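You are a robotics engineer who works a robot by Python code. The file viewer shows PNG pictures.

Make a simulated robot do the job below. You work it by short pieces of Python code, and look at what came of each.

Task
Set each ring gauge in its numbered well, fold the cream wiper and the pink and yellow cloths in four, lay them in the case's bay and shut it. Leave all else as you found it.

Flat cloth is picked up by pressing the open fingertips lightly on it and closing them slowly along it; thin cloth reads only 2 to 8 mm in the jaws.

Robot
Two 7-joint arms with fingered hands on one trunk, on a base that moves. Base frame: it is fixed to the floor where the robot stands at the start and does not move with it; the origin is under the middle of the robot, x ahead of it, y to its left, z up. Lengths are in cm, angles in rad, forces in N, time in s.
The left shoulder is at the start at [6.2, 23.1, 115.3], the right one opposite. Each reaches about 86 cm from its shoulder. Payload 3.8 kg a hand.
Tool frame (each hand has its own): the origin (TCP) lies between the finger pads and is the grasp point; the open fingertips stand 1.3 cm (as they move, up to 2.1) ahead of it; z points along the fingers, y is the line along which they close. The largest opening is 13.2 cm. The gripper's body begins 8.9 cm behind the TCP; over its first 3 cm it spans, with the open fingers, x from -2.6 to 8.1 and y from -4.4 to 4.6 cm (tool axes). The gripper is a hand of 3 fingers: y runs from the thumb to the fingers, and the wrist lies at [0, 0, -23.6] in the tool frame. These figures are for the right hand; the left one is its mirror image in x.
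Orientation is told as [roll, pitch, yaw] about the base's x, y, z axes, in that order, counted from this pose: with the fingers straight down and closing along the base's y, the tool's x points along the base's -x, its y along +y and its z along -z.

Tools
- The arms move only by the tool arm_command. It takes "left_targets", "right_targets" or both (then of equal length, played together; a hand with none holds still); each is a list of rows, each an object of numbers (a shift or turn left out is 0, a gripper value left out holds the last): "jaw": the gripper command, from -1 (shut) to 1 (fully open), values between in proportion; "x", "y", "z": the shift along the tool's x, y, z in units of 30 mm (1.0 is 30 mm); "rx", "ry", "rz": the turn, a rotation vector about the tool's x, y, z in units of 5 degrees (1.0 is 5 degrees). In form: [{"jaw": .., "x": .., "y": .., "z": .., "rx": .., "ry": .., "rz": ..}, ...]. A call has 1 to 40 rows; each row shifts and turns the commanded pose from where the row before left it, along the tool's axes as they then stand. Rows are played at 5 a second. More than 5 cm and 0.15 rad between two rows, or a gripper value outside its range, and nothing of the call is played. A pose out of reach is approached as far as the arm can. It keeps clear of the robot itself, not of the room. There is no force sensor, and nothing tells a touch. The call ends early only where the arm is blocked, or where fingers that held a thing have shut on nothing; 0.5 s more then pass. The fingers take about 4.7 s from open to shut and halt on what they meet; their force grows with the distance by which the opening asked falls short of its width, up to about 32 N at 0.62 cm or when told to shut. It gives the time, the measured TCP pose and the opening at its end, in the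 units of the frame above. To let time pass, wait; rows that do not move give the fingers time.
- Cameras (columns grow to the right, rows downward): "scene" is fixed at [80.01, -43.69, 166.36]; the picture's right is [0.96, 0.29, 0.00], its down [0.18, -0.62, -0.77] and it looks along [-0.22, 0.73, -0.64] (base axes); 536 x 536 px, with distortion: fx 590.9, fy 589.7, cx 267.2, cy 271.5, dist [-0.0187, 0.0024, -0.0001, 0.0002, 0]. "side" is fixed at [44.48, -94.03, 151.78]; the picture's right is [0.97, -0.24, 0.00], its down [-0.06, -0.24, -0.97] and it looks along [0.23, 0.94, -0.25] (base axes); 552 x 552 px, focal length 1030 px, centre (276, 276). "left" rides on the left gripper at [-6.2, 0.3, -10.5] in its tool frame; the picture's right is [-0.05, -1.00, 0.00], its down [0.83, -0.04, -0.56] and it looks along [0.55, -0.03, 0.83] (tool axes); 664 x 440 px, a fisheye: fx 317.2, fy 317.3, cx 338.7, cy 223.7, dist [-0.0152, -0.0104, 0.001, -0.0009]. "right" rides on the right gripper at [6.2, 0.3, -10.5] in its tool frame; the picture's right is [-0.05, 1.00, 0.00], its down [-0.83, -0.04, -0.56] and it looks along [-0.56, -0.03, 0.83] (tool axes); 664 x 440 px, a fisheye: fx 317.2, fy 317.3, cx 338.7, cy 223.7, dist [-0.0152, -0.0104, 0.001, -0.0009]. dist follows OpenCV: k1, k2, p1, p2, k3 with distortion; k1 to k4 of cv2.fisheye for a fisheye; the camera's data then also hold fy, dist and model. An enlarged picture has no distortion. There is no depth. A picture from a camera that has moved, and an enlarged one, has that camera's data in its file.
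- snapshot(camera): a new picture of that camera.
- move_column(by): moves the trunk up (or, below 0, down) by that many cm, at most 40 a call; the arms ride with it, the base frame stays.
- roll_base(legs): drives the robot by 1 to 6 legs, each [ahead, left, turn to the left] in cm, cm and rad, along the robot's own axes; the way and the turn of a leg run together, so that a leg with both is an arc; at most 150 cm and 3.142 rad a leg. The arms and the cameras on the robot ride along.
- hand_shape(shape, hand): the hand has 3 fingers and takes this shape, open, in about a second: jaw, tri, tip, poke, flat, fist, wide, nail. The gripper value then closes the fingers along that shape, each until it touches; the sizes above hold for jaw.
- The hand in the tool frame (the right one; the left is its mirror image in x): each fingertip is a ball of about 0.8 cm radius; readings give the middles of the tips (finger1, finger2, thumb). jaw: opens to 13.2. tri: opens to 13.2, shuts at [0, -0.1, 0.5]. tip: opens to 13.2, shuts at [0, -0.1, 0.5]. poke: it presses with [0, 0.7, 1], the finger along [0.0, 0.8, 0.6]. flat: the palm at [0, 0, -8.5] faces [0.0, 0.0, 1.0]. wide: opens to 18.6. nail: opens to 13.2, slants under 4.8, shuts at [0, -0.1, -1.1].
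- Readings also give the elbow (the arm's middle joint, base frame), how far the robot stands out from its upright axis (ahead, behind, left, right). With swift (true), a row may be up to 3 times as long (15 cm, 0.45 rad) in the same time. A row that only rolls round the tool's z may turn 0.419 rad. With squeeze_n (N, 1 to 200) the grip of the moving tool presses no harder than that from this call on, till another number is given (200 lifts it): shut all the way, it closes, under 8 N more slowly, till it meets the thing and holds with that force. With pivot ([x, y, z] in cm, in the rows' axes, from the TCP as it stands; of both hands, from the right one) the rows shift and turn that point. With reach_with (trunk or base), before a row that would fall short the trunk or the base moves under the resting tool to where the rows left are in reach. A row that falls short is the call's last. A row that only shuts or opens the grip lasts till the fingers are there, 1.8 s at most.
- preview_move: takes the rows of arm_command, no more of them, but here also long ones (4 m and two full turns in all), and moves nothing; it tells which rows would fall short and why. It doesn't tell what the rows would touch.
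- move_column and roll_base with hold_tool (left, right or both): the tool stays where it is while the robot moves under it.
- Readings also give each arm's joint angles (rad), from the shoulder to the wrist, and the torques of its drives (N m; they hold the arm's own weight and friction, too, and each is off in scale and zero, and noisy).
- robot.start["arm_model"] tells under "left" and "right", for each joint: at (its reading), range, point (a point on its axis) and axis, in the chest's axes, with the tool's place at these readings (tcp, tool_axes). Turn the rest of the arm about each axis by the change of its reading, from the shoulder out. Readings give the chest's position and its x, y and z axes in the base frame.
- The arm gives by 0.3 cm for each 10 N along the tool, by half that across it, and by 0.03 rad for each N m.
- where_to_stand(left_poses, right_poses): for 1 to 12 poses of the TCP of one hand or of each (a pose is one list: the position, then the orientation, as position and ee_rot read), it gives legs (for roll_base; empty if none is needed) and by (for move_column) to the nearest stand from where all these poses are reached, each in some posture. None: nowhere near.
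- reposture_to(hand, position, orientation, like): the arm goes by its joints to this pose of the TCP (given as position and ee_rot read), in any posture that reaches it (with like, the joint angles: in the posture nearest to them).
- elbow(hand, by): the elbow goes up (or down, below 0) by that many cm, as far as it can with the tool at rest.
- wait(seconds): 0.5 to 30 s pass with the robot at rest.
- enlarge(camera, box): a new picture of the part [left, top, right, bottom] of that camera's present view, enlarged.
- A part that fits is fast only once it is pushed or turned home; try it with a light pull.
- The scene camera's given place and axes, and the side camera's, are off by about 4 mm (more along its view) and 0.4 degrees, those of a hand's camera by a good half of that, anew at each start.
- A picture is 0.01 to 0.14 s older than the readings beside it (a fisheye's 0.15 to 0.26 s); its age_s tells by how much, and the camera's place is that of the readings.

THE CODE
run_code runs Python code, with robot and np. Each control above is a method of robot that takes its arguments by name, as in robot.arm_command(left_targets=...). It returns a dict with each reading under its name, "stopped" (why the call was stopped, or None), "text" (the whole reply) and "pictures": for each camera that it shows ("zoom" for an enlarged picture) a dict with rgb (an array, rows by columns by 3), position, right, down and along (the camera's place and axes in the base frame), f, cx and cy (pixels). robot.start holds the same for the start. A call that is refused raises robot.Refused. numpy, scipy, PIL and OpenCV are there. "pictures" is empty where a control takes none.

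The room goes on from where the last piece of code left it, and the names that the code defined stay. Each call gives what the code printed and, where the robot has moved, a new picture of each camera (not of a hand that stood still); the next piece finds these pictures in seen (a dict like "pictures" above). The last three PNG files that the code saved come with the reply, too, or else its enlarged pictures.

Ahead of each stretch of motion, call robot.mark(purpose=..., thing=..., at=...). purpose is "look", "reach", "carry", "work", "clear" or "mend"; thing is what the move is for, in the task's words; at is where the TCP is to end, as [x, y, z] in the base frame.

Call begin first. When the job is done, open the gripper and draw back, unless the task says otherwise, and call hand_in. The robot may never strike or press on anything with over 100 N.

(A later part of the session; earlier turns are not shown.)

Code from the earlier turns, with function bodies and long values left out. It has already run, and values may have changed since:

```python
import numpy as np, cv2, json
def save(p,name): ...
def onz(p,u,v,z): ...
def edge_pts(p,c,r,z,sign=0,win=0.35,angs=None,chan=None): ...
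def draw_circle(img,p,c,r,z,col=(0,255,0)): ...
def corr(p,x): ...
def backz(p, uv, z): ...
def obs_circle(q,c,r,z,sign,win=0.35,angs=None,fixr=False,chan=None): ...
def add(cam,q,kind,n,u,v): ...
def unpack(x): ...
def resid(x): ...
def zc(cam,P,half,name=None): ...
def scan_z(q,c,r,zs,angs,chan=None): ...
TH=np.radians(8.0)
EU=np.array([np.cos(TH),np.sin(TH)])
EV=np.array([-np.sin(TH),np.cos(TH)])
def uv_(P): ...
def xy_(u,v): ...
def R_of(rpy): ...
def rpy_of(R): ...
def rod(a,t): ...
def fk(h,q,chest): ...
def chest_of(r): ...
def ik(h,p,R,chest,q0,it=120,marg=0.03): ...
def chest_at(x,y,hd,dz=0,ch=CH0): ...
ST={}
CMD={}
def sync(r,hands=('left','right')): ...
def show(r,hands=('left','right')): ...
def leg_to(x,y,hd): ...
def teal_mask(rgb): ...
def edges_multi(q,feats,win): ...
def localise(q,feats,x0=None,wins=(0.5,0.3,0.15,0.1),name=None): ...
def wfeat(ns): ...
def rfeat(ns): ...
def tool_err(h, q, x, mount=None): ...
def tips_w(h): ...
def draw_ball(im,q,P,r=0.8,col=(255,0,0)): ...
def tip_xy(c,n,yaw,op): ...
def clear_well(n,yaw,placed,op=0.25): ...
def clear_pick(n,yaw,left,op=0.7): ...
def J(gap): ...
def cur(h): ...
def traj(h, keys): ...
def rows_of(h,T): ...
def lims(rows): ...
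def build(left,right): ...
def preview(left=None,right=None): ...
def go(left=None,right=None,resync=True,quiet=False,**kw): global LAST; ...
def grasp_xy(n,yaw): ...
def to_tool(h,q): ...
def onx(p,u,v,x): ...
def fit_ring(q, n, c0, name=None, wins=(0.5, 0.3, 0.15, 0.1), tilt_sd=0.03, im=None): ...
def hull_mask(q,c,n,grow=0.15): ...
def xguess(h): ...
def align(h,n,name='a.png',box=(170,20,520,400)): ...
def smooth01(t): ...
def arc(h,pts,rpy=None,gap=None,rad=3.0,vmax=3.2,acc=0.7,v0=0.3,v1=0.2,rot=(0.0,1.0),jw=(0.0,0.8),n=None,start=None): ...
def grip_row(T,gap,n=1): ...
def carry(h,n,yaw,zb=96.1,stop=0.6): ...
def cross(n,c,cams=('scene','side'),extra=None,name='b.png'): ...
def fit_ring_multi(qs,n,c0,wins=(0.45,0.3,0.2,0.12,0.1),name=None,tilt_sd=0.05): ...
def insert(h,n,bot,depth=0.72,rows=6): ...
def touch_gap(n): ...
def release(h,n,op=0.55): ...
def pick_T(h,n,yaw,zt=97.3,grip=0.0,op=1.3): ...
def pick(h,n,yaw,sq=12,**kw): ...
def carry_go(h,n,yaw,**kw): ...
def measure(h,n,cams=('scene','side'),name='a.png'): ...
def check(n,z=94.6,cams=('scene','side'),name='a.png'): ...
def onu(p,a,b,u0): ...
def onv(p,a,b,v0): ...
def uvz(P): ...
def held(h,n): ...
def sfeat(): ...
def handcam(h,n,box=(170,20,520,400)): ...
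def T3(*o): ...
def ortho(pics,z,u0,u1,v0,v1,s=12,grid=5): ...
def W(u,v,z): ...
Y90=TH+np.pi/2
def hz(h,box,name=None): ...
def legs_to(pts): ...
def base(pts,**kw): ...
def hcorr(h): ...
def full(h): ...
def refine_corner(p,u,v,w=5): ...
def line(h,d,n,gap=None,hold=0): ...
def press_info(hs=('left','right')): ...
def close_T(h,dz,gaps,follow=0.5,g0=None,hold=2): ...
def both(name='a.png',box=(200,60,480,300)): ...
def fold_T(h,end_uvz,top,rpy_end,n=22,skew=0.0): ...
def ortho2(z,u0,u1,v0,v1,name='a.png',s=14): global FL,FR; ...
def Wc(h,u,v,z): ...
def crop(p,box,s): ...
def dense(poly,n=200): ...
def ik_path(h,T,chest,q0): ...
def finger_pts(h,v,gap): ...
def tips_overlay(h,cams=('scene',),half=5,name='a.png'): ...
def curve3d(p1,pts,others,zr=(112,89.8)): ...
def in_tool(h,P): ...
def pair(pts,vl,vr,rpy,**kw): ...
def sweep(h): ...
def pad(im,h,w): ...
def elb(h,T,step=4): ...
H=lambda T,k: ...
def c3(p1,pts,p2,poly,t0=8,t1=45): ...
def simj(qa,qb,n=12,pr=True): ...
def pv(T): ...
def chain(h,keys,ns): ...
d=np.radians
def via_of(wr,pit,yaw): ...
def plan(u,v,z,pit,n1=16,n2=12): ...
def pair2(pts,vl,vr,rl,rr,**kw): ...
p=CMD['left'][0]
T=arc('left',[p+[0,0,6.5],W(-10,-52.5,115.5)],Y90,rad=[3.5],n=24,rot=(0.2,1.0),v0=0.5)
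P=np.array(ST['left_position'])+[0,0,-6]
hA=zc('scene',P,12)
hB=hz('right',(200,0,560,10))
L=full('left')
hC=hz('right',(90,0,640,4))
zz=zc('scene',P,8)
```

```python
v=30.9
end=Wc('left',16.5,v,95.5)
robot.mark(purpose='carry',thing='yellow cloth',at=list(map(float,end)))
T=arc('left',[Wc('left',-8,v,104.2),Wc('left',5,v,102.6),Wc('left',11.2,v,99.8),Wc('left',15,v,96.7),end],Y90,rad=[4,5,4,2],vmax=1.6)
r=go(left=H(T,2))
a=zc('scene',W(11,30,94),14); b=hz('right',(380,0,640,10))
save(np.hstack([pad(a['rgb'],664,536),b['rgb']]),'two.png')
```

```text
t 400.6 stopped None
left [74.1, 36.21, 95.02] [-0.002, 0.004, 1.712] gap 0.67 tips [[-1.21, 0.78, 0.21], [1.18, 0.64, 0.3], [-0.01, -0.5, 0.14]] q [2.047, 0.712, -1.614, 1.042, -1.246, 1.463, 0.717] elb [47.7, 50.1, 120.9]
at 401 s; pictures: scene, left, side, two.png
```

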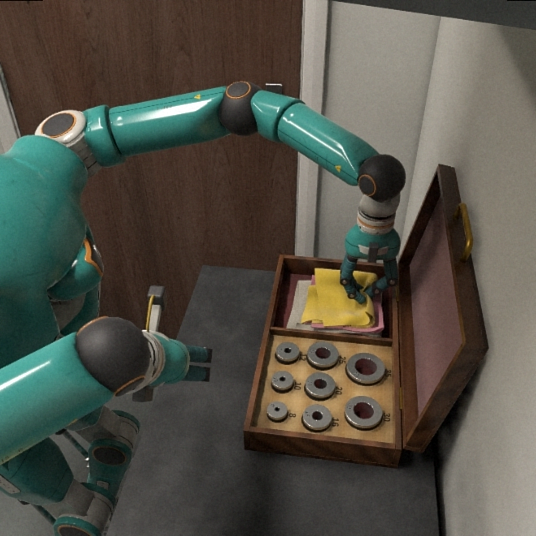

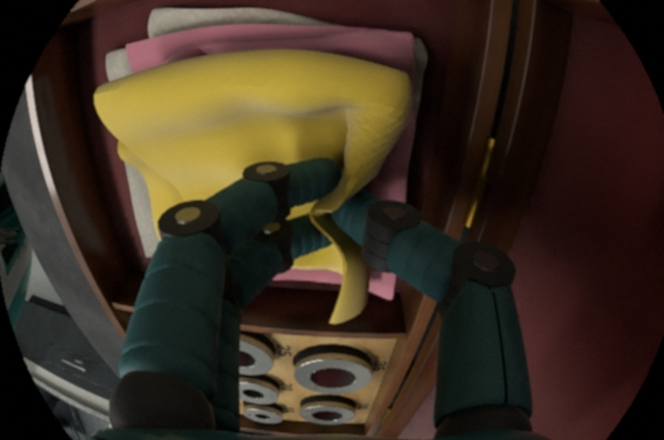

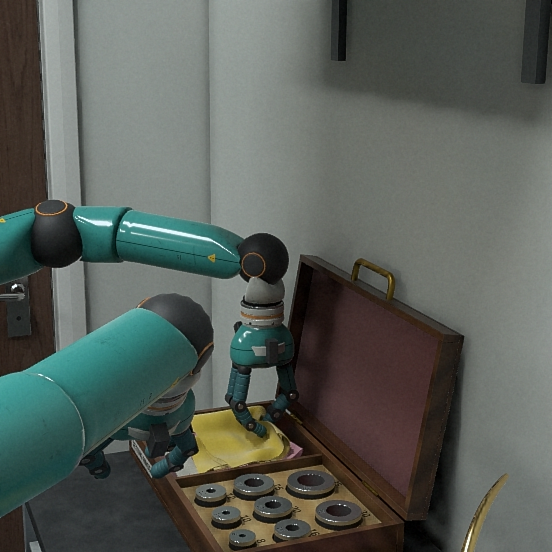

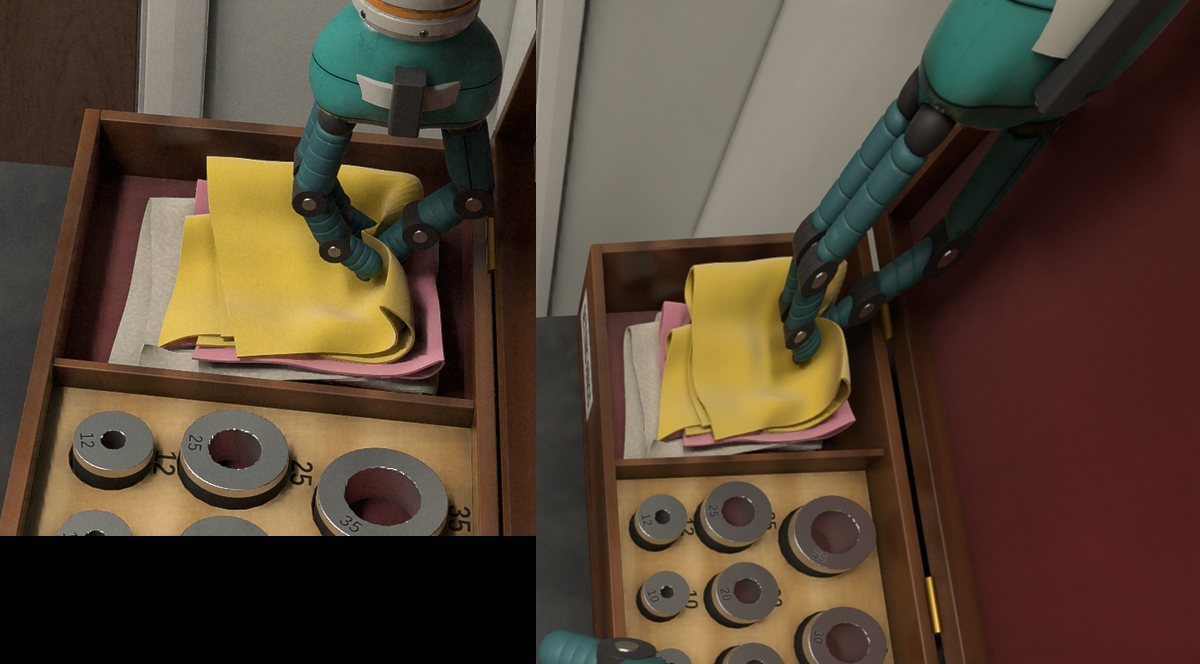

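```python
a=zc('scene',W(8,31,93.5),8); b=hz('right',(420,0,520,2)); c=hz('left',(80,20,260,230)); e=zc('side',W(9,31,94),8)
save(np.hstack([pad(a['rgb'],664,536),c['rgb']]),'two.png'); save(e,'s.png')
b=hz('right',(380,0,640,10))
im=cv2.resize(b['rgb'][240:460,70:340],None,fx=3,fy=3,interpolation=cv2.INTER_CUBIC); save(im,'r.png')
```

```text
at 401 s; pictures: two.png, s.png, r.png
```

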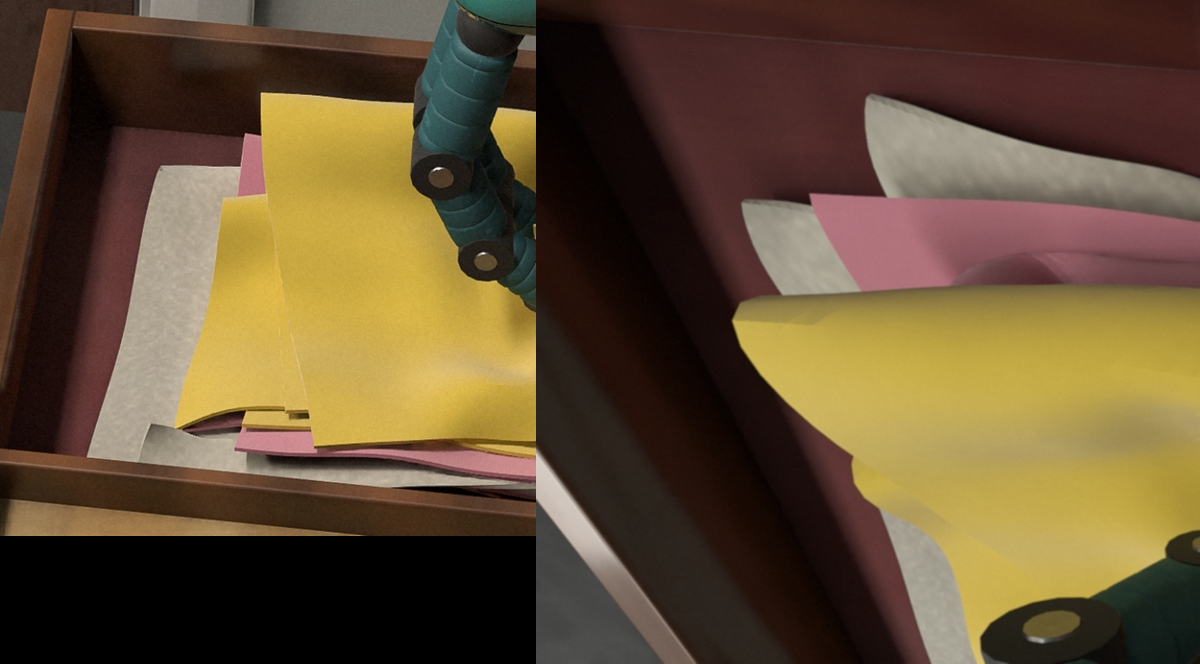

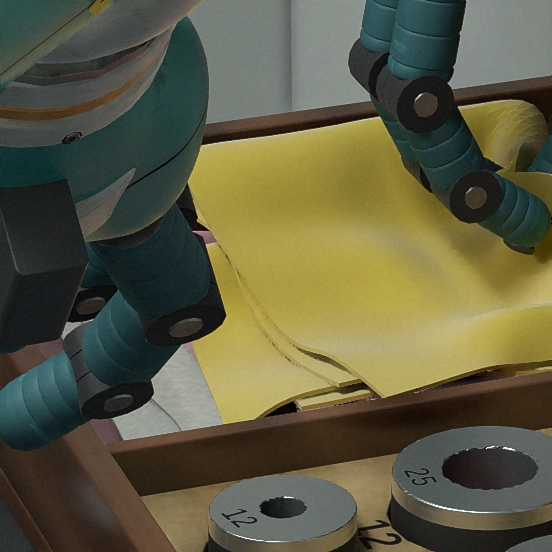

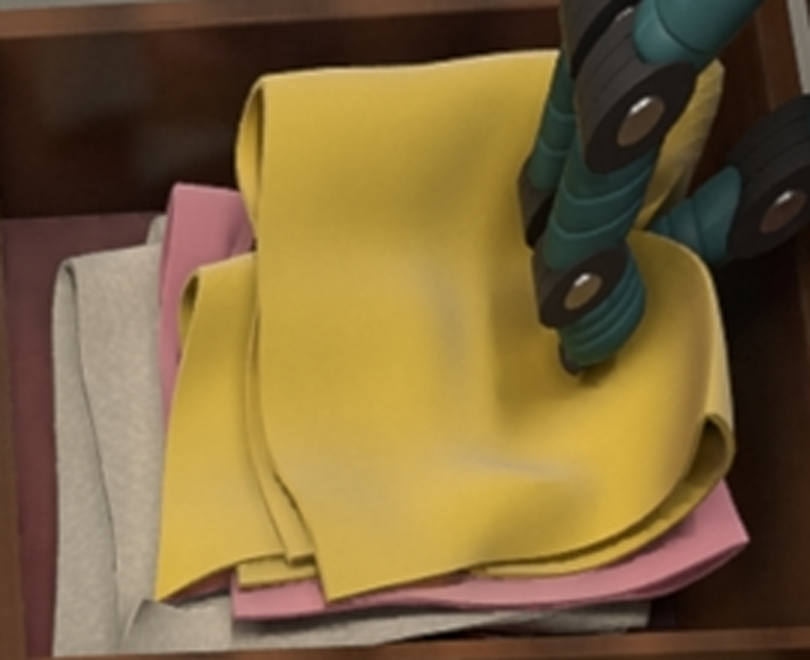

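```python
q=lambda x,y:(70+x/3,240+y/3)
for nm,s_,r_ in [('top fold',(262,93),(262,76)),('bottom fold',(223,198),(197,268)),('top near',(314,445),(330,598)),('2nd near',(286,410),(288,558)),('3rd near',(176,428),(158,600)),('bottom near',(244,425),(240,585)),('pink far',(245,133),(177,184)),('pink near',(236,448),(233,612))]:
    print(nm,T3((a,*s_),(b,*q(*r_))))
```

```text
top fold (array([ 7.18, 35.96, 96.16]), [0.05, 0.05])
bottom fold (array([ 6.32, 33.06, 94.3 ]), [0.06, 0.06])
top near (array([ 9.78, 23.97, 93.35]), [0.03, 0.03])
2nd near (array([ 8.88, 25.42, 93.18]), [0.05, 0.05])
3rd near (array([ 5.75, 25.15, 92.29]), [0.04, 0.04])
bottom near (array([ 7.72, 24.96, 92.86]), [0.04, 0.04])
pink far (array([ 6.66, 37.5 , 93.14]), [0.09, 0.09])
pink near (array([ 7.56, 24.26, 92.68]), [0.01, 0.01])
at 401 s; pictures: none, as the robot has not moved
```

```python
end=Wc('left',-9,37,112)
robot.mark(purpose='mend',thing='yellow cloth',at=list(map(float,end)))
T=arc('left',[Wc('left',13.5,30.9,100.5),Wc('left',7,30.9,108),Wc('left',2,32.5,112),end],Y90+d(35),rad=[3,4,4],vmax=2.0,rot=(0.5,1.0),n=26)
r=go(left=H(T,4))
P=np.array(ST['left_position'])+[0,0,-6]
hA=zc('scene',P,10); hC=hz('right',(130,0,600,2)); L=full('left'); pk=zc('scene',W(11,30,93),13,'pk.png')
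save(np.hstack([pad(hA['rgb'],664,536),hC['rgb']]),'two.png')
```

```text
t 406.7 stopped None
left [48.03, 38.75, 111.69] [0.003, -0.007, 2.318] gap 0.67 tips [[-1.21, 0.78, 0.21], [1.18, 0.64, 0.3], [-0.01, -0.5, 0.14]] q [2.48, 1.365, -1.553, 2.072, -0.941, 1.625, 1.805] elb [31.6, 63.3, 132.19]
at 407 s; pictures: scene, left, side, pk.png, two.png
```

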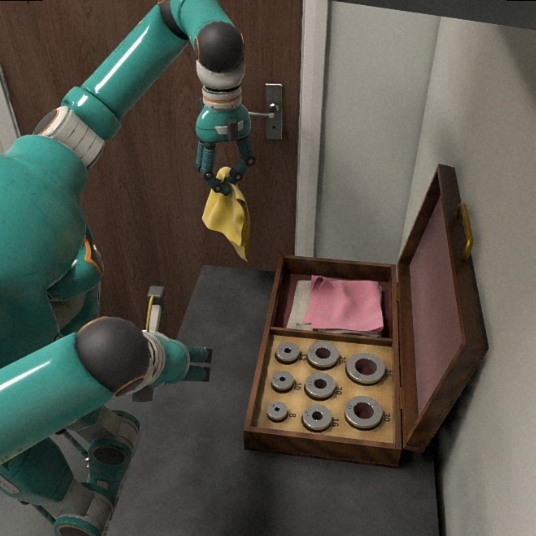

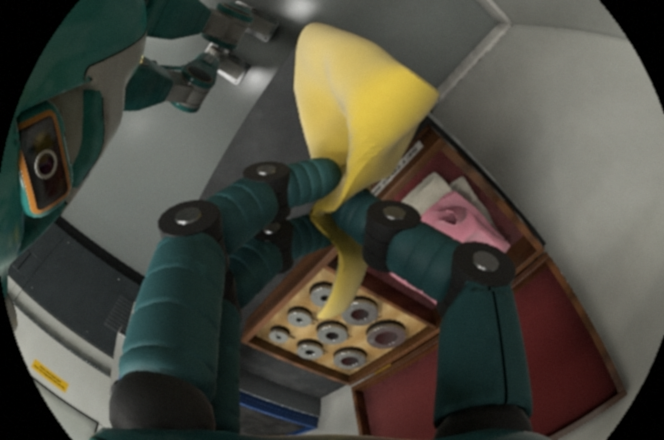

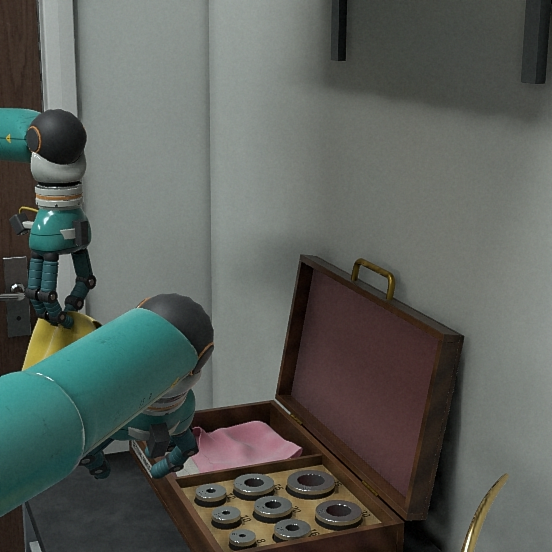

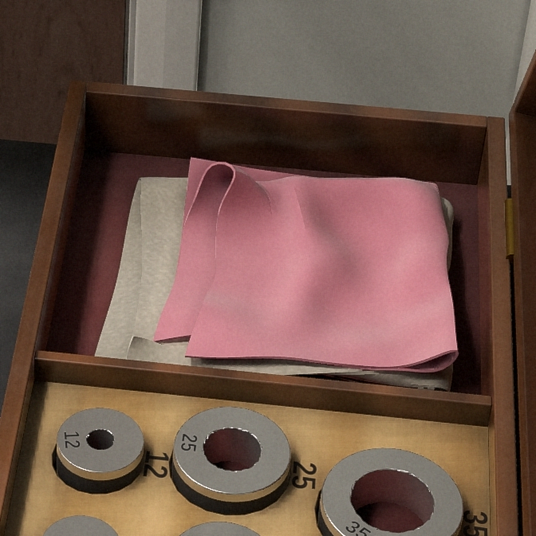

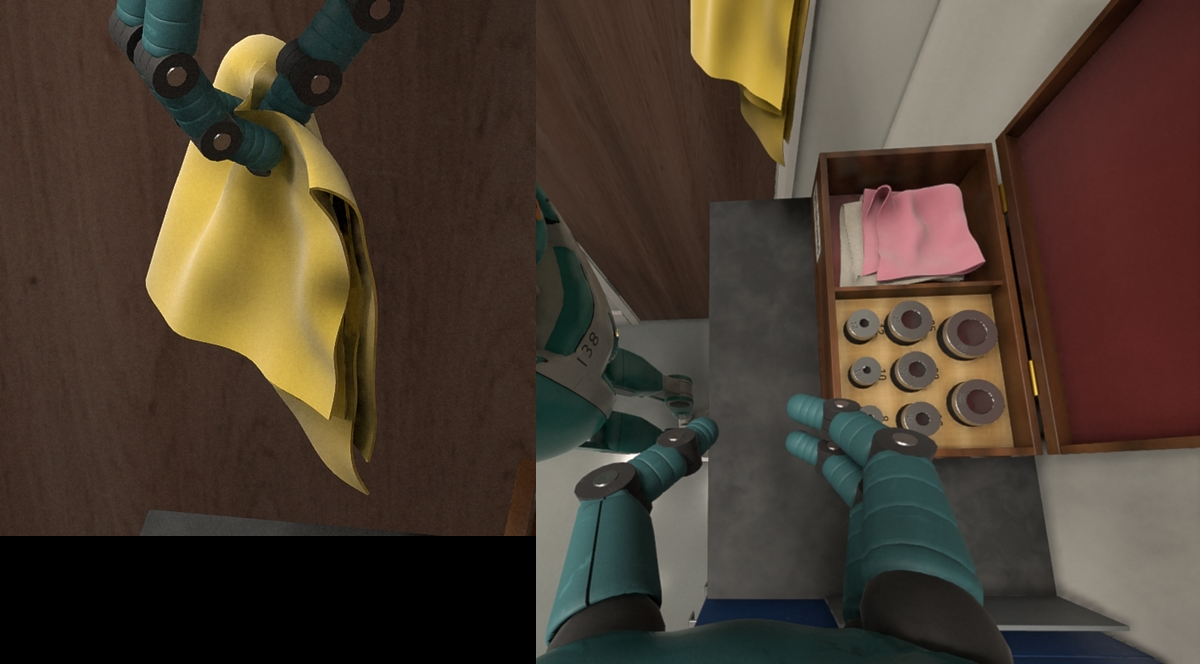

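```python
p1=zc('scene',W(9,34,94),6); p2=zc('side',W(9,34,94),6); p3=hz('right',(400,0,480,2))
save(np.hstack([pad(p1['rgb'],552,536),p2['rgb']]),'two.png')
p3=hz('right',(400,0,620,2)); save(p3,'r.png')
p4=hz('left',(400,160,520,280),'l.png')
```

```text
at 407 s; pictures: two.png, r.png, l.png
```

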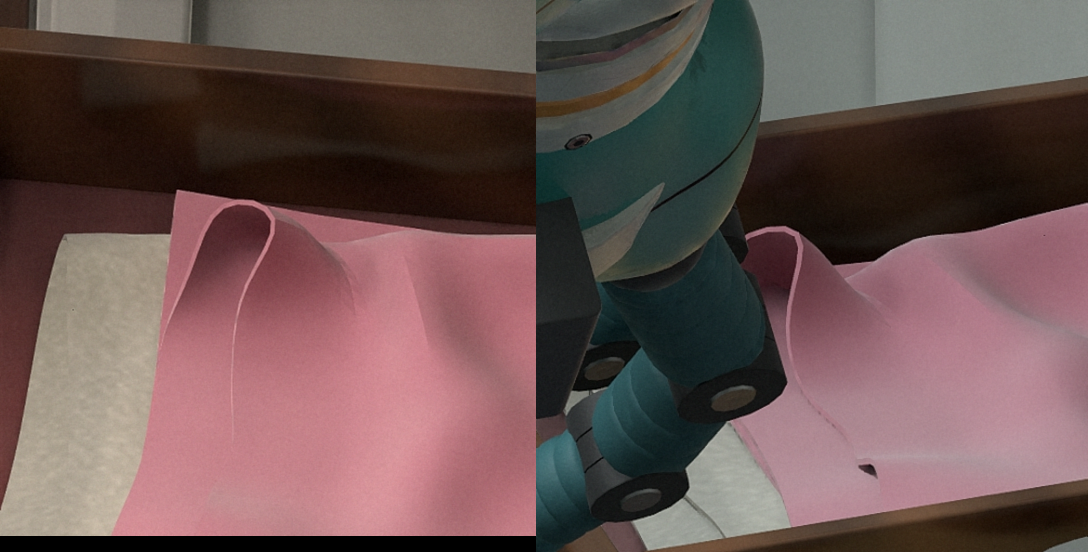

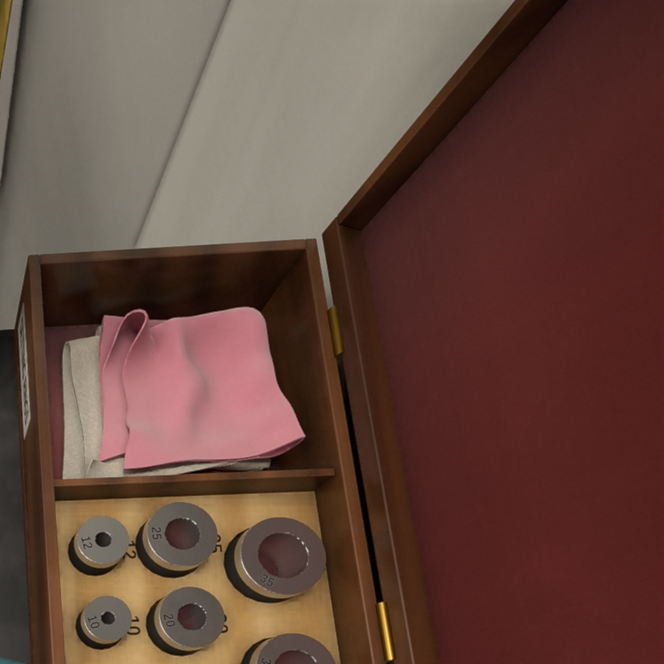

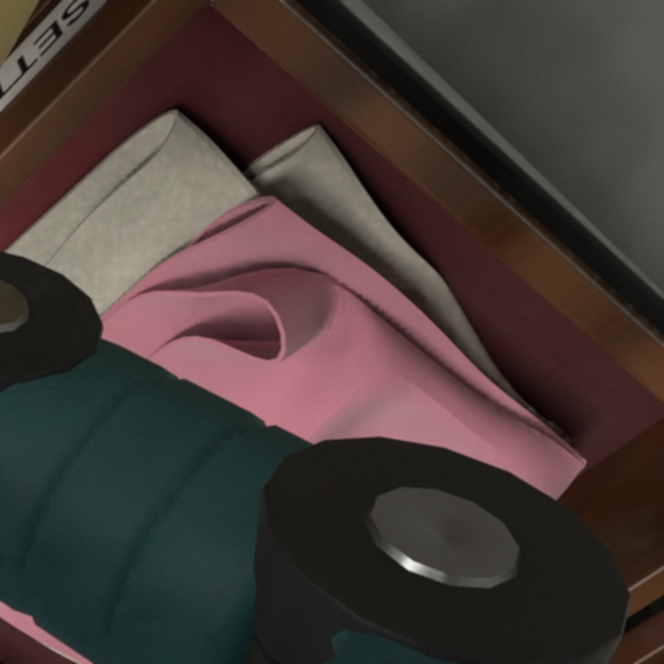

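```python
print('loop top',T3((p1,245,201),(p2,778-536,227),(p3,137,310)))
print('loop right',T3((p1,274,222),(p2,802-536,245),(p3,148,316),(p4,283,345)))
print('bottom far corner',T3((p1,177,190),(p3,103,316),(p4,272,198)))
print('top near',T3((pk,186,356),(p3,124,468)))
print('low near',T3((pk,155,341),(p3,102,460)))
print('crest near',T3((pk,457,352),(p3,304,437)))
print('crest far',T3((pk,437,186),(p3,261,311)))
print('bottom crest far',uvz(onz(p4,586,462,93.3)))
```

```text
loop top (array([ 8.34, 35.4 , 94.7 ]), [0.14, 0.27, 0.19])
loop right (array([ 9.08, 35.31, 94.3 ]), [0.16, 0.06, 0.13, 0.05])
bottom far corner (array([ 6.59, 37.58, 93.01]), [0.09, 0.12, 0.06])
top near (array([ 7.57, 24.06, 92.47]), [0.02, 0.02])
low near (array([ 6.02, 25.12, 92.18]), [0.02, 0.02])
crest near (array([19.84, 24.29, 94.29]), [0.02, 0.02])
crest far (array([19.02, 36.82, 93.3 ]), [0.04, 0.04])
bottom crest far [18.78 37.57 93.3 ]
at 407 s; pictures: none, as the robot has not moved
```

```python
end=Wc('left',14.2,29.9,99.6)
robot.mark(purpose='carry',thing='yellow cloth',at=list(map(float,Wc('left',13.3,29.9,95.3))))
T=arc('left',[Wc('left',-6.5,36.6,104),Wc('left',-1,34.6,102.6),Wc('left',3.5,31.0,101.6),Wc('left',8,29.9,100.9),end],Y90,rad=[3,3,3,3],vmax=1.3,rot=(0.4,0.8),n=34)
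r=go(left=H(T,2))
a=zc('scene',W(8,31,95),11); b=hz('right',(380,0,640,10))
im=cv2.resize(b['rgb'][200:470,50:340],None,fx=2,fy=2,interpolation=cv2.INTER_CUBIC)
save(np.hstack([pad(a['rgb'],540,536),im]),'two.png')
```

```text
t 414.0 stopped None
left [71.98, 35.0, 99.19] [-0.004, 0.0, 1.714] gap 0.67 tips [[-1.21, 0.78, 0.21], [1.18, 0.64, 0.3], [-0.01, -0.5, 0.14]] q [2.124, 0.766, -1.6, 1.161, -1.22, 1.508, 0.803] elb [46.6, 50.99, 123.6]
at 414 s; pictures: scene, left, side, two.png
```

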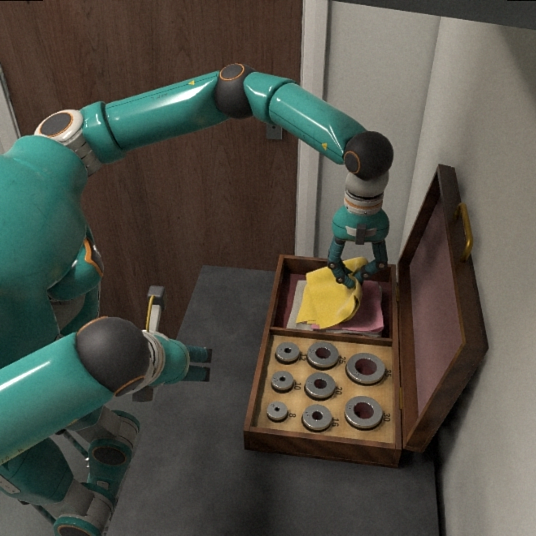

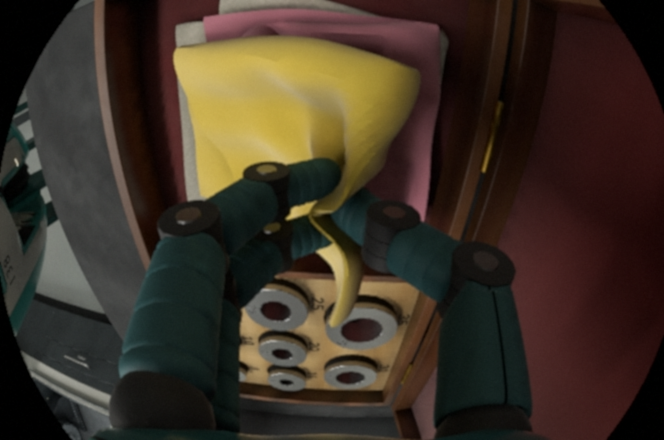

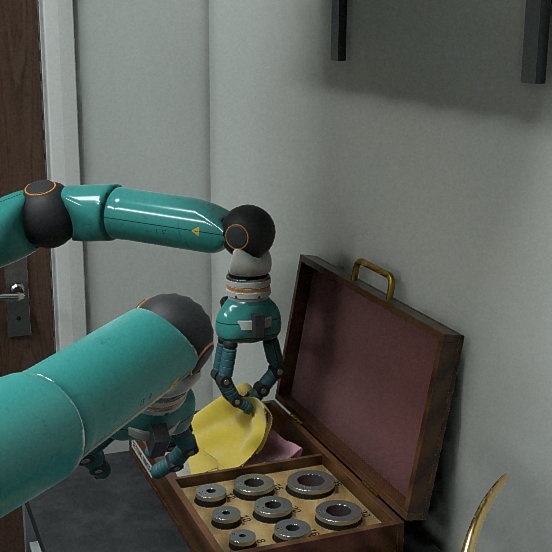

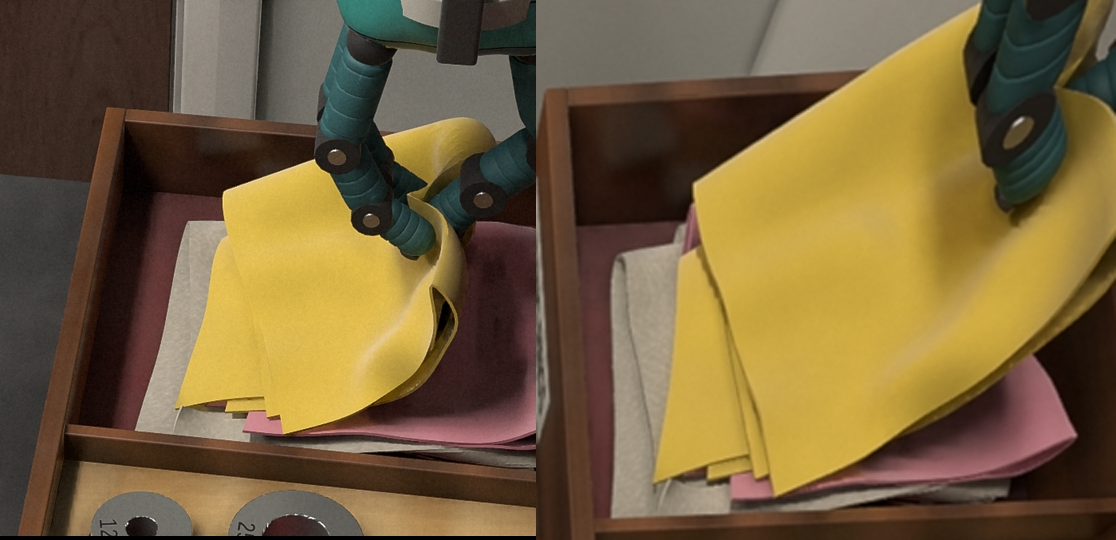

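```python
q=lambda x,y:(50+(x-536)/2,200+y/2)
for nm,s_,r_ in [('top fold',(223,192),(694,185)),('bottom fold',(216,246),(680,258)),('top near',(282,433),(775,495)),('3rd near',(176,408),(655,483)),('bottom near',(226,412),(708,478))]:
    print(nm,T3((a,*s_),(b,*q(*r_))))
c=hz('left',(150,10,290,150)); a2=zc('scene',W(6,34,94.5),4); e=zc('side',W(7,33,95),5)
save(np.hstack([pad(a2['rgb'],664,536),c['rgb']]),'two.png')
```

```text
top fold (array([ 5.63, 35.61, 94.91]), [0.07, 0.07])
bottom fold (array([ 5.53, 33.69, 93.71]), [0.09, 0.09])
top near (array([ 9.16, 23.64, 92.95]), [0.04, 0.04])
3rd near (array([ 4.79, 25.36, 92.  ]), [0.06, 0.06])
bottom near (array([ 6.83, 25.09, 92.36]), [0.03, 0.03])
at 414 s; pictures: two.png
```

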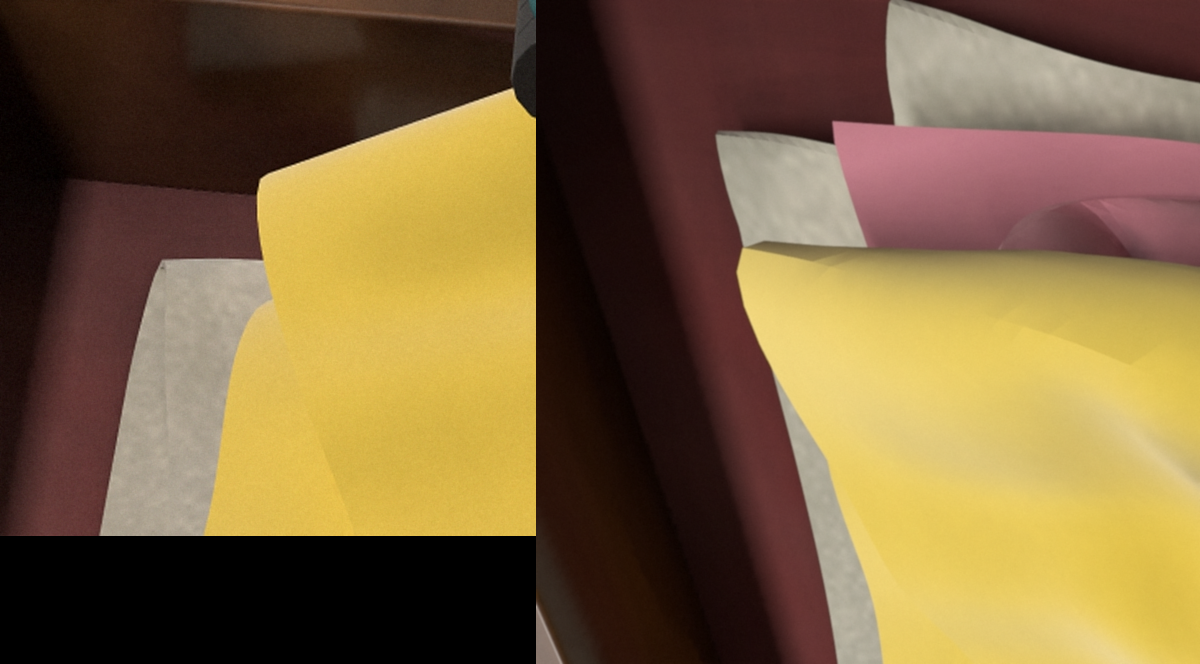

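```python
end=Wc('left',13.4,30.2,95.1)
T=arc('left',[Wc('left',15.0,30.0,97.2),Wc('left',14.9,30.1,95.3),end],Y90-d(10),rad=[1.2,0.9],vmax=0.8,rot=(0.55,1.0),n=14)
r=go(left=H(T,2))
a=zc('scene',W(9,31,94),11); b=hz('right',(380,0,640,10))
im=cv2.resize(b['rgb'][200:470,50:340],None,fx=2,fy=2,interpolation=cv2.INTER_CUBIC)
save(np.hstack([pad(a['rgb'],540,536),im]),'two.png')
```

```text
t 417.3 stopped None
left [71.16, 35.2, 94.73] [-0.003, -0.002, 1.539] gap 0.67 tips [[-1.21, 0.78, 0.21], [1.18, 0.64, 0.3], [-0.01, -0.5, 0.14]] q [2.065, 0.784, -1.63, 1.248, -1.253, 1.419, 0.67] elb [46.7, 52.08, 121.9]
at 417 s; pictures: scene, left, side, two.png
```

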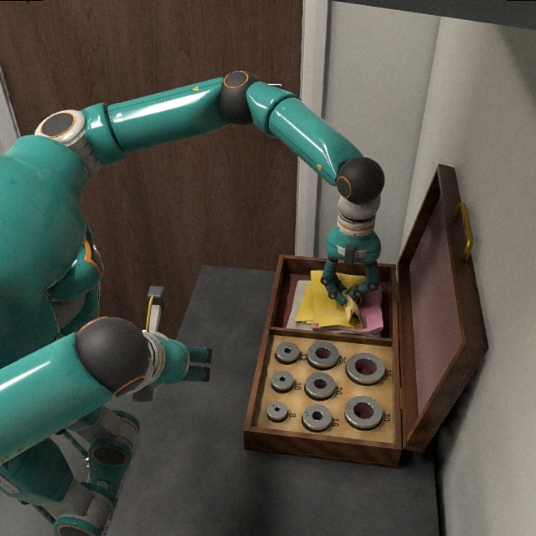

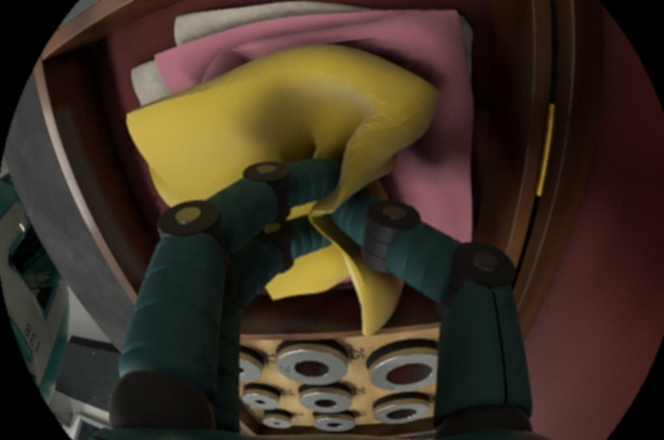

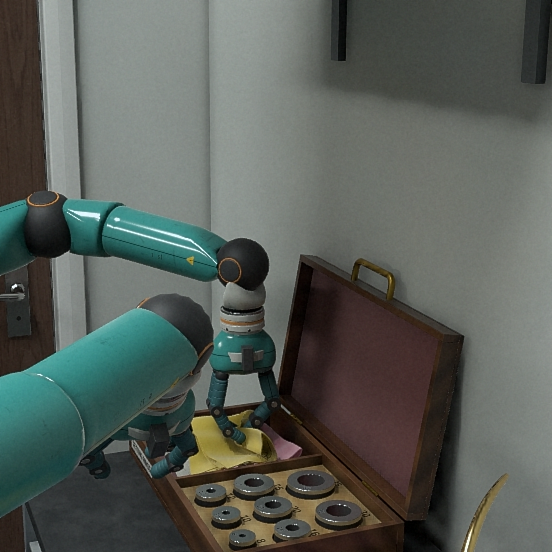

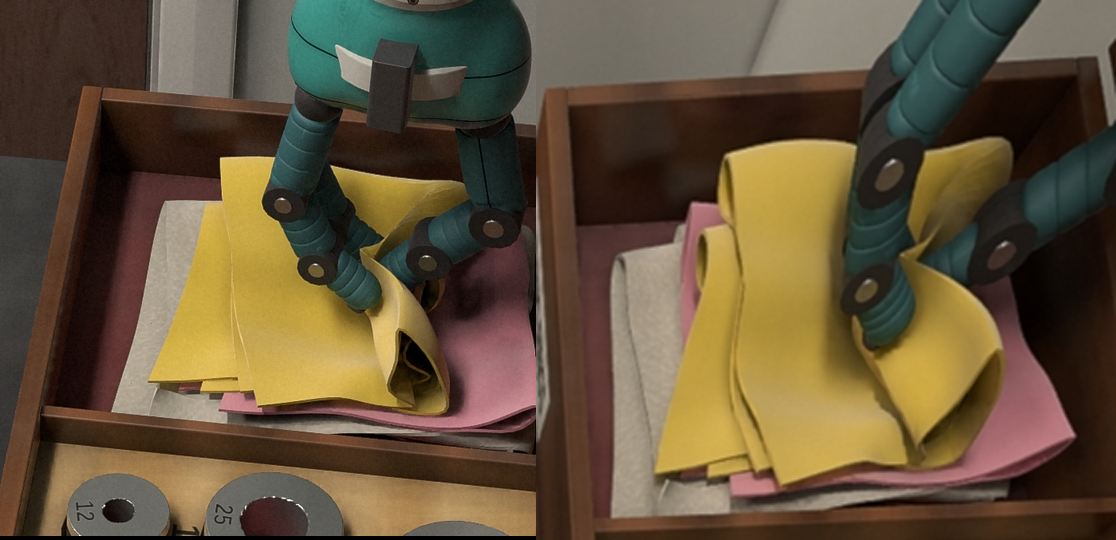

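```python
for nm,s_,r_ in [('top fold',(220,157),(725,154)),('bottom fold',(205,205),(700,235)),('top near',(258,405),(777,483)),('3rd near',(149,381),(656,474)),('bottom near',(202,391),(708,476))]:
    print(nm,T3((a,*s_),(b,*q(*r_))))
c=hz('left',(300,20,480,260)); a2=zc('scene',W(14,28,94.5),5); e=zc('side',W(10,30,95),8)
save(np.hstack([pad(a2['rgb'],664,536),c['rgb']]),'two.png'); save(e,'s.png')
```

```text
top fold (array([ 6.42, 35.69, 95.72]), [0.08, 0.08])
bottom fold (array([ 6.  , 33.97, 94.46]), [0.09, 0.09])
top near (array([ 9.05, 23.86, 93.26]), [0.03, 0.03])
3rd near (array([ 4.62, 25.33, 92.45]), [0.07, 0.07])
bottom near (array([ 6.76, 25.09, 92.47]), [0.04, 0.04])
at 417 s; pictures: two.png, s.png
```

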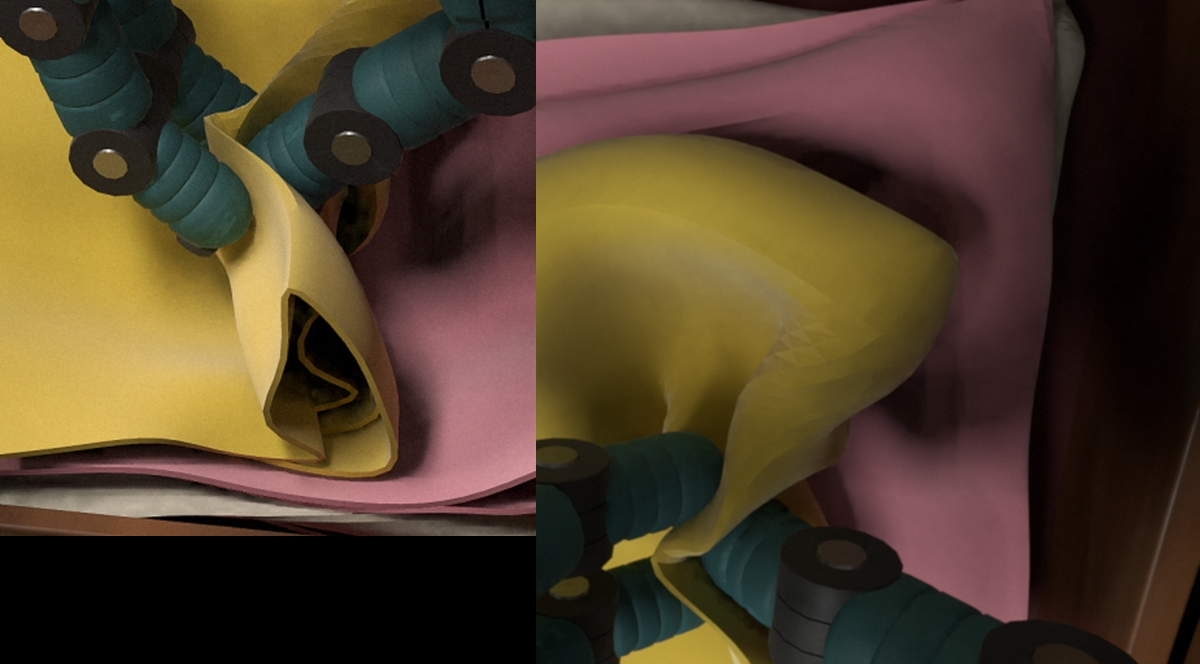

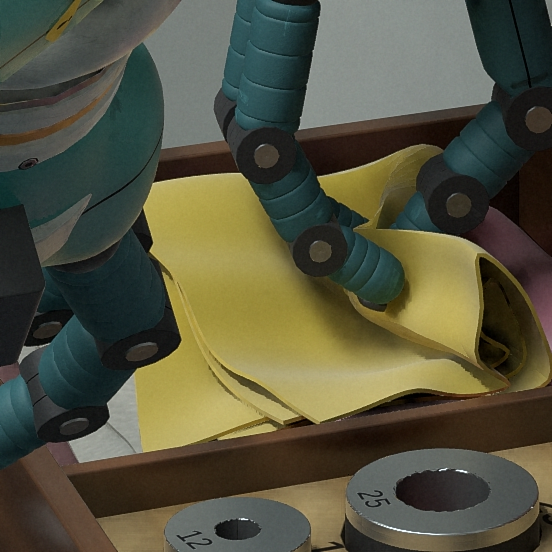

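```python
p1_=Wc('left',16.0,30.3,95.2)
robot.mark(purpose='clear',thing='yellow cloth',at=list(map(float,Wc('left',12,32,104))))
T0=arc('left',[p1_],Y90,n=6)
T1=np.tile(T0[-1],(5,1)); T1[:,6]=[J(g) for g in (0.9,1.4,1.9,2.4,2.7)]; T1[:,:3]+=np.outer([0.1,0.3,0.55,0.8,1.0],np.r_[EU*1.0,0.7])
T2=arc('left',[T1[-1,:3]+[0,0,6.0],Wc('left',12,32,105)],Y90-d(40),gap=3.4,rad=[4],start=T1[-1],rot=(0.35,1.0),v0=0.6,n=14)
r=go(left=H(np.vstack([T0,T1,T2]),2))
a=zc('scene',W(10.5,31,94),11); b=hz('right',(380,0,640,10))
im=cv2.resize(b['rgb'][200:470,50:340],None,fx=2,fy=2,interpolation=cv2.INTER_CUBIC)
save(np.hstack([pad(a['rgb'],540,536),im]),'two.png'); c=hz('left',(160,0,520,300),'l.png')
```

```text
t 422.8 stopped None
left [69.57, 36.77, 104.56] [0.002, 0.0, 1.005] gap 3.11 tips [[-1.12, 2.57, 0.6], [1.24, 2.56, 0.61], [-0.01, -2.6, 0.5]] q [2.161, 0.864, -1.506, 1.246, -1.225, 1.628, 0.122] elb [44.91, 53.4, 125.63]
at 423 s; pictures: scene, left, side, two.png, l.png
```

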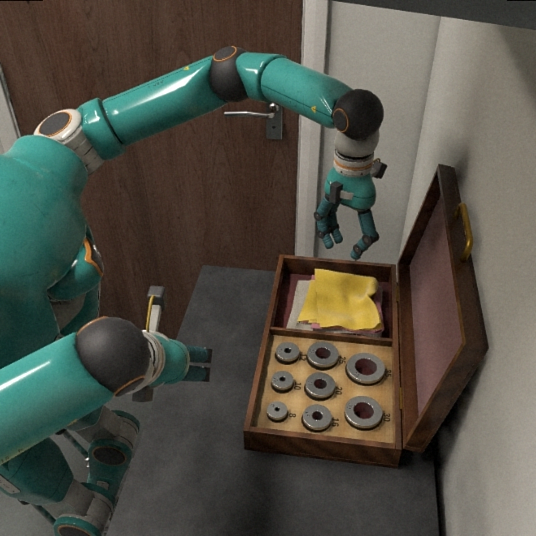

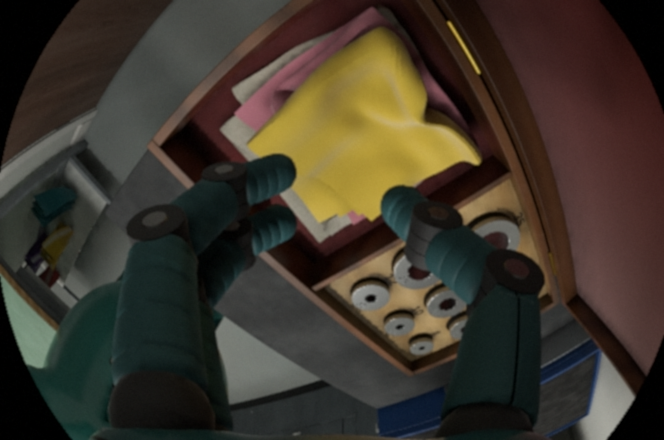

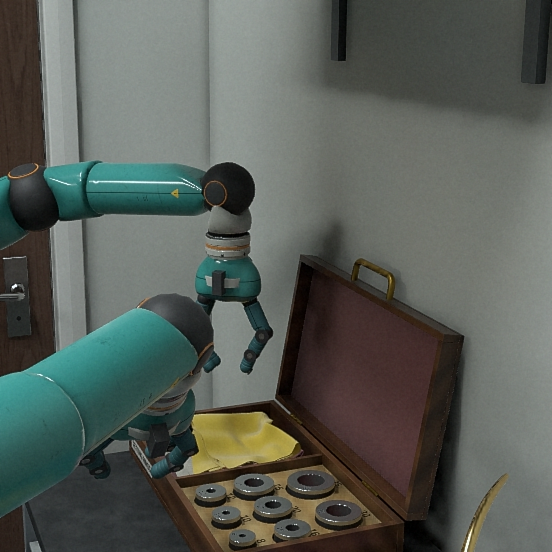

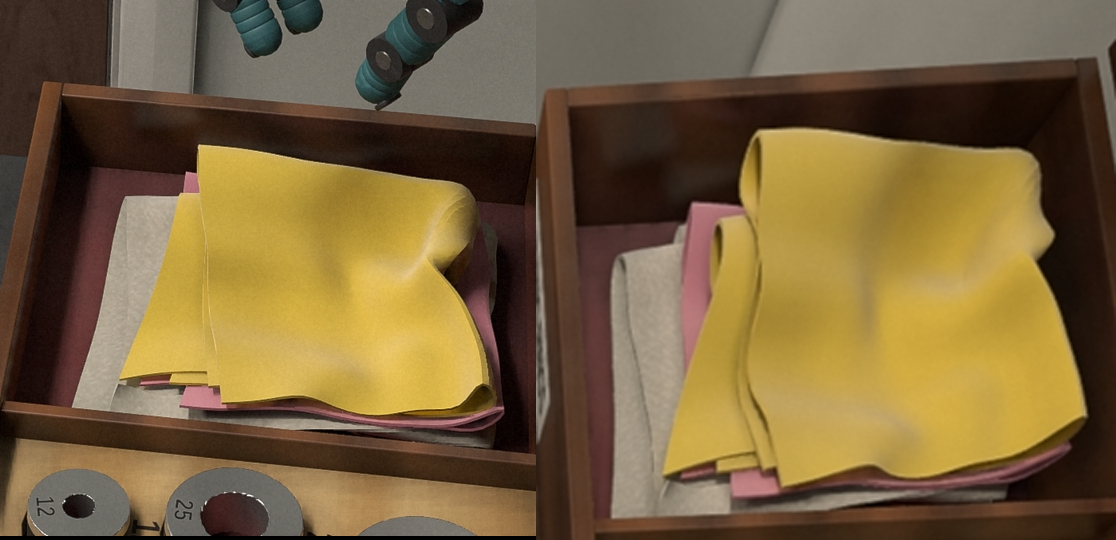

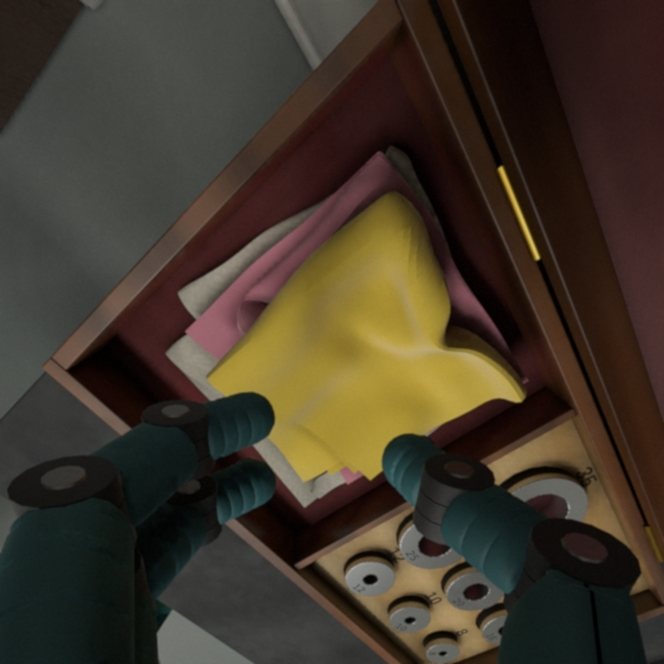

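```python
for nm,s_,r_ in [('top fold',(198,146),(759,130)),('bottom fold',(180,194),(722,220)),('top near',(222,402),(780,485)),('3rd near',(120,379),(665,475)),('crest near',(488,386),(1083,416))]:
    print(nm,T3((a,*s_),(b,*q(*r_))))
e=zc('side',W(9,34,95.5),5); a2=zc('scene',W(9,34,95.5),4); c2=hz('left',(220,90,320,190))
save(np.hstack([pad(a2['rgb'],664,536),c2['rgb']]),'two.png'); save(e,'s.png')
```

```text
top fold (array([ 7.16, 35.2 , 96.61]), [0.05, 0.05])
bottom fold (array([ 6.6 , 33.88, 94.96]), [0.09, 0.09])
top near (array([ 9.2 , 23.82, 93.22]), [0.04, 0.04])
3rd near (array([ 5.05, 25.36, 92.35]), [0.06, 0.06])
crest near (array([19.27, 24.28, 95.15]), [0.02, 0.02])
at 423 s; pictures: two.png, s.png
```

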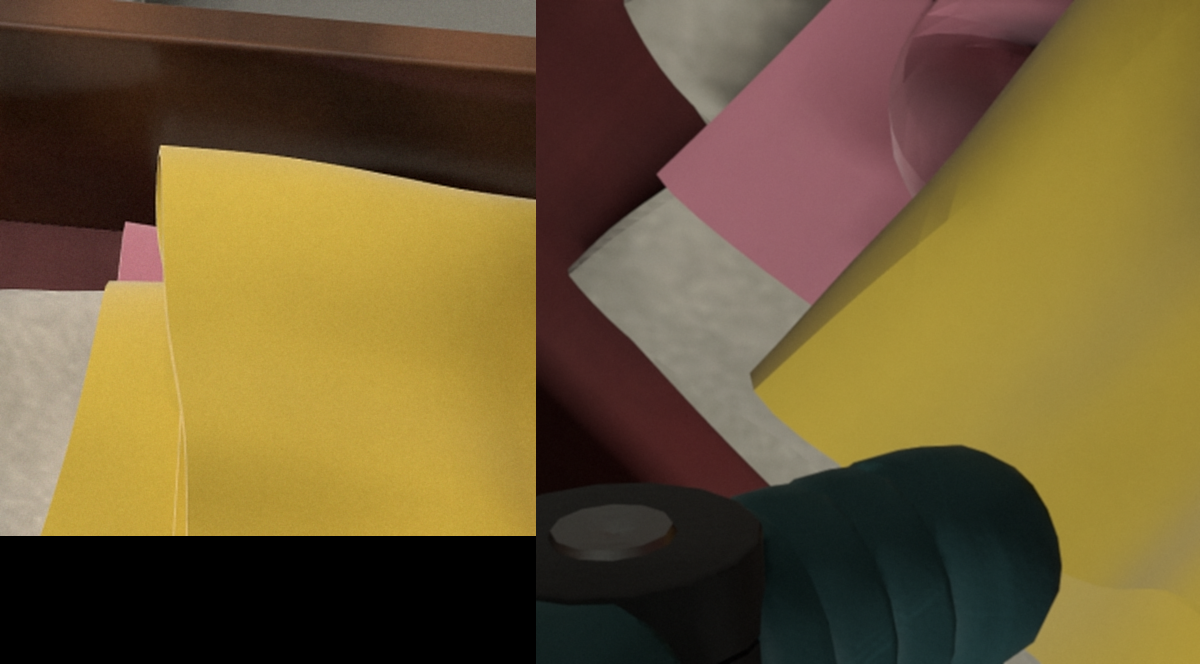

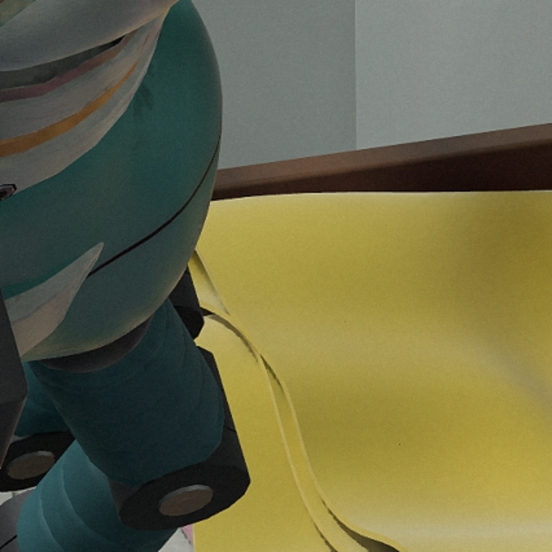

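```python
G=Wc('left',9.0,34.8,96.2); rp=[-d(15),0,TH]
robot.mark(purpose='mend',thing='yellow cloth',at=list(map(float,G)))
T1=arc('left',[G+np.r_[0.5*EV,4.5],G],rp,gap=3.2,rad=[2.5],rot=(0,0.7),n=17)
T2=np.tile(T1[-1],(7,1)); T2[:,6]=[J(g) for g in (2.6,2.0,1.4,0.8,0.3,0,0)]
r=go(left=np.vstack([T1,T2]),squeeze_n=25)
a=zc('scene',W(9,34,96),6); c=hz('left',(220,80,460,300)); b=hz('right',(380,0,640,10))
save(np.hstack([pad(a['rgb'],664,536),c['rgb']]),'two.png'); save(cv2.resize(b['rgb'][200:400,70:270],None,fx=3,fy=3,interpolation=cv2.INTER_CUBIC),'r.png')
```

```text
t 428.5 stopped None
left [66.08, 39.0, 95.73] [-0.267, 0.0, 0.141] gap 0.74 tips [[-1.17, 0.79, 0.27], [1.22, 0.75, 0.29], [0.06, -0.43, 0.05]] q [1.873, 1.121, -1.396, 1.567, -1.216, 1.319, -0.759] elb [40.59, 62.1, 119.72]
at 429 s; pictures: scene, left, side, two.png, r.png
```

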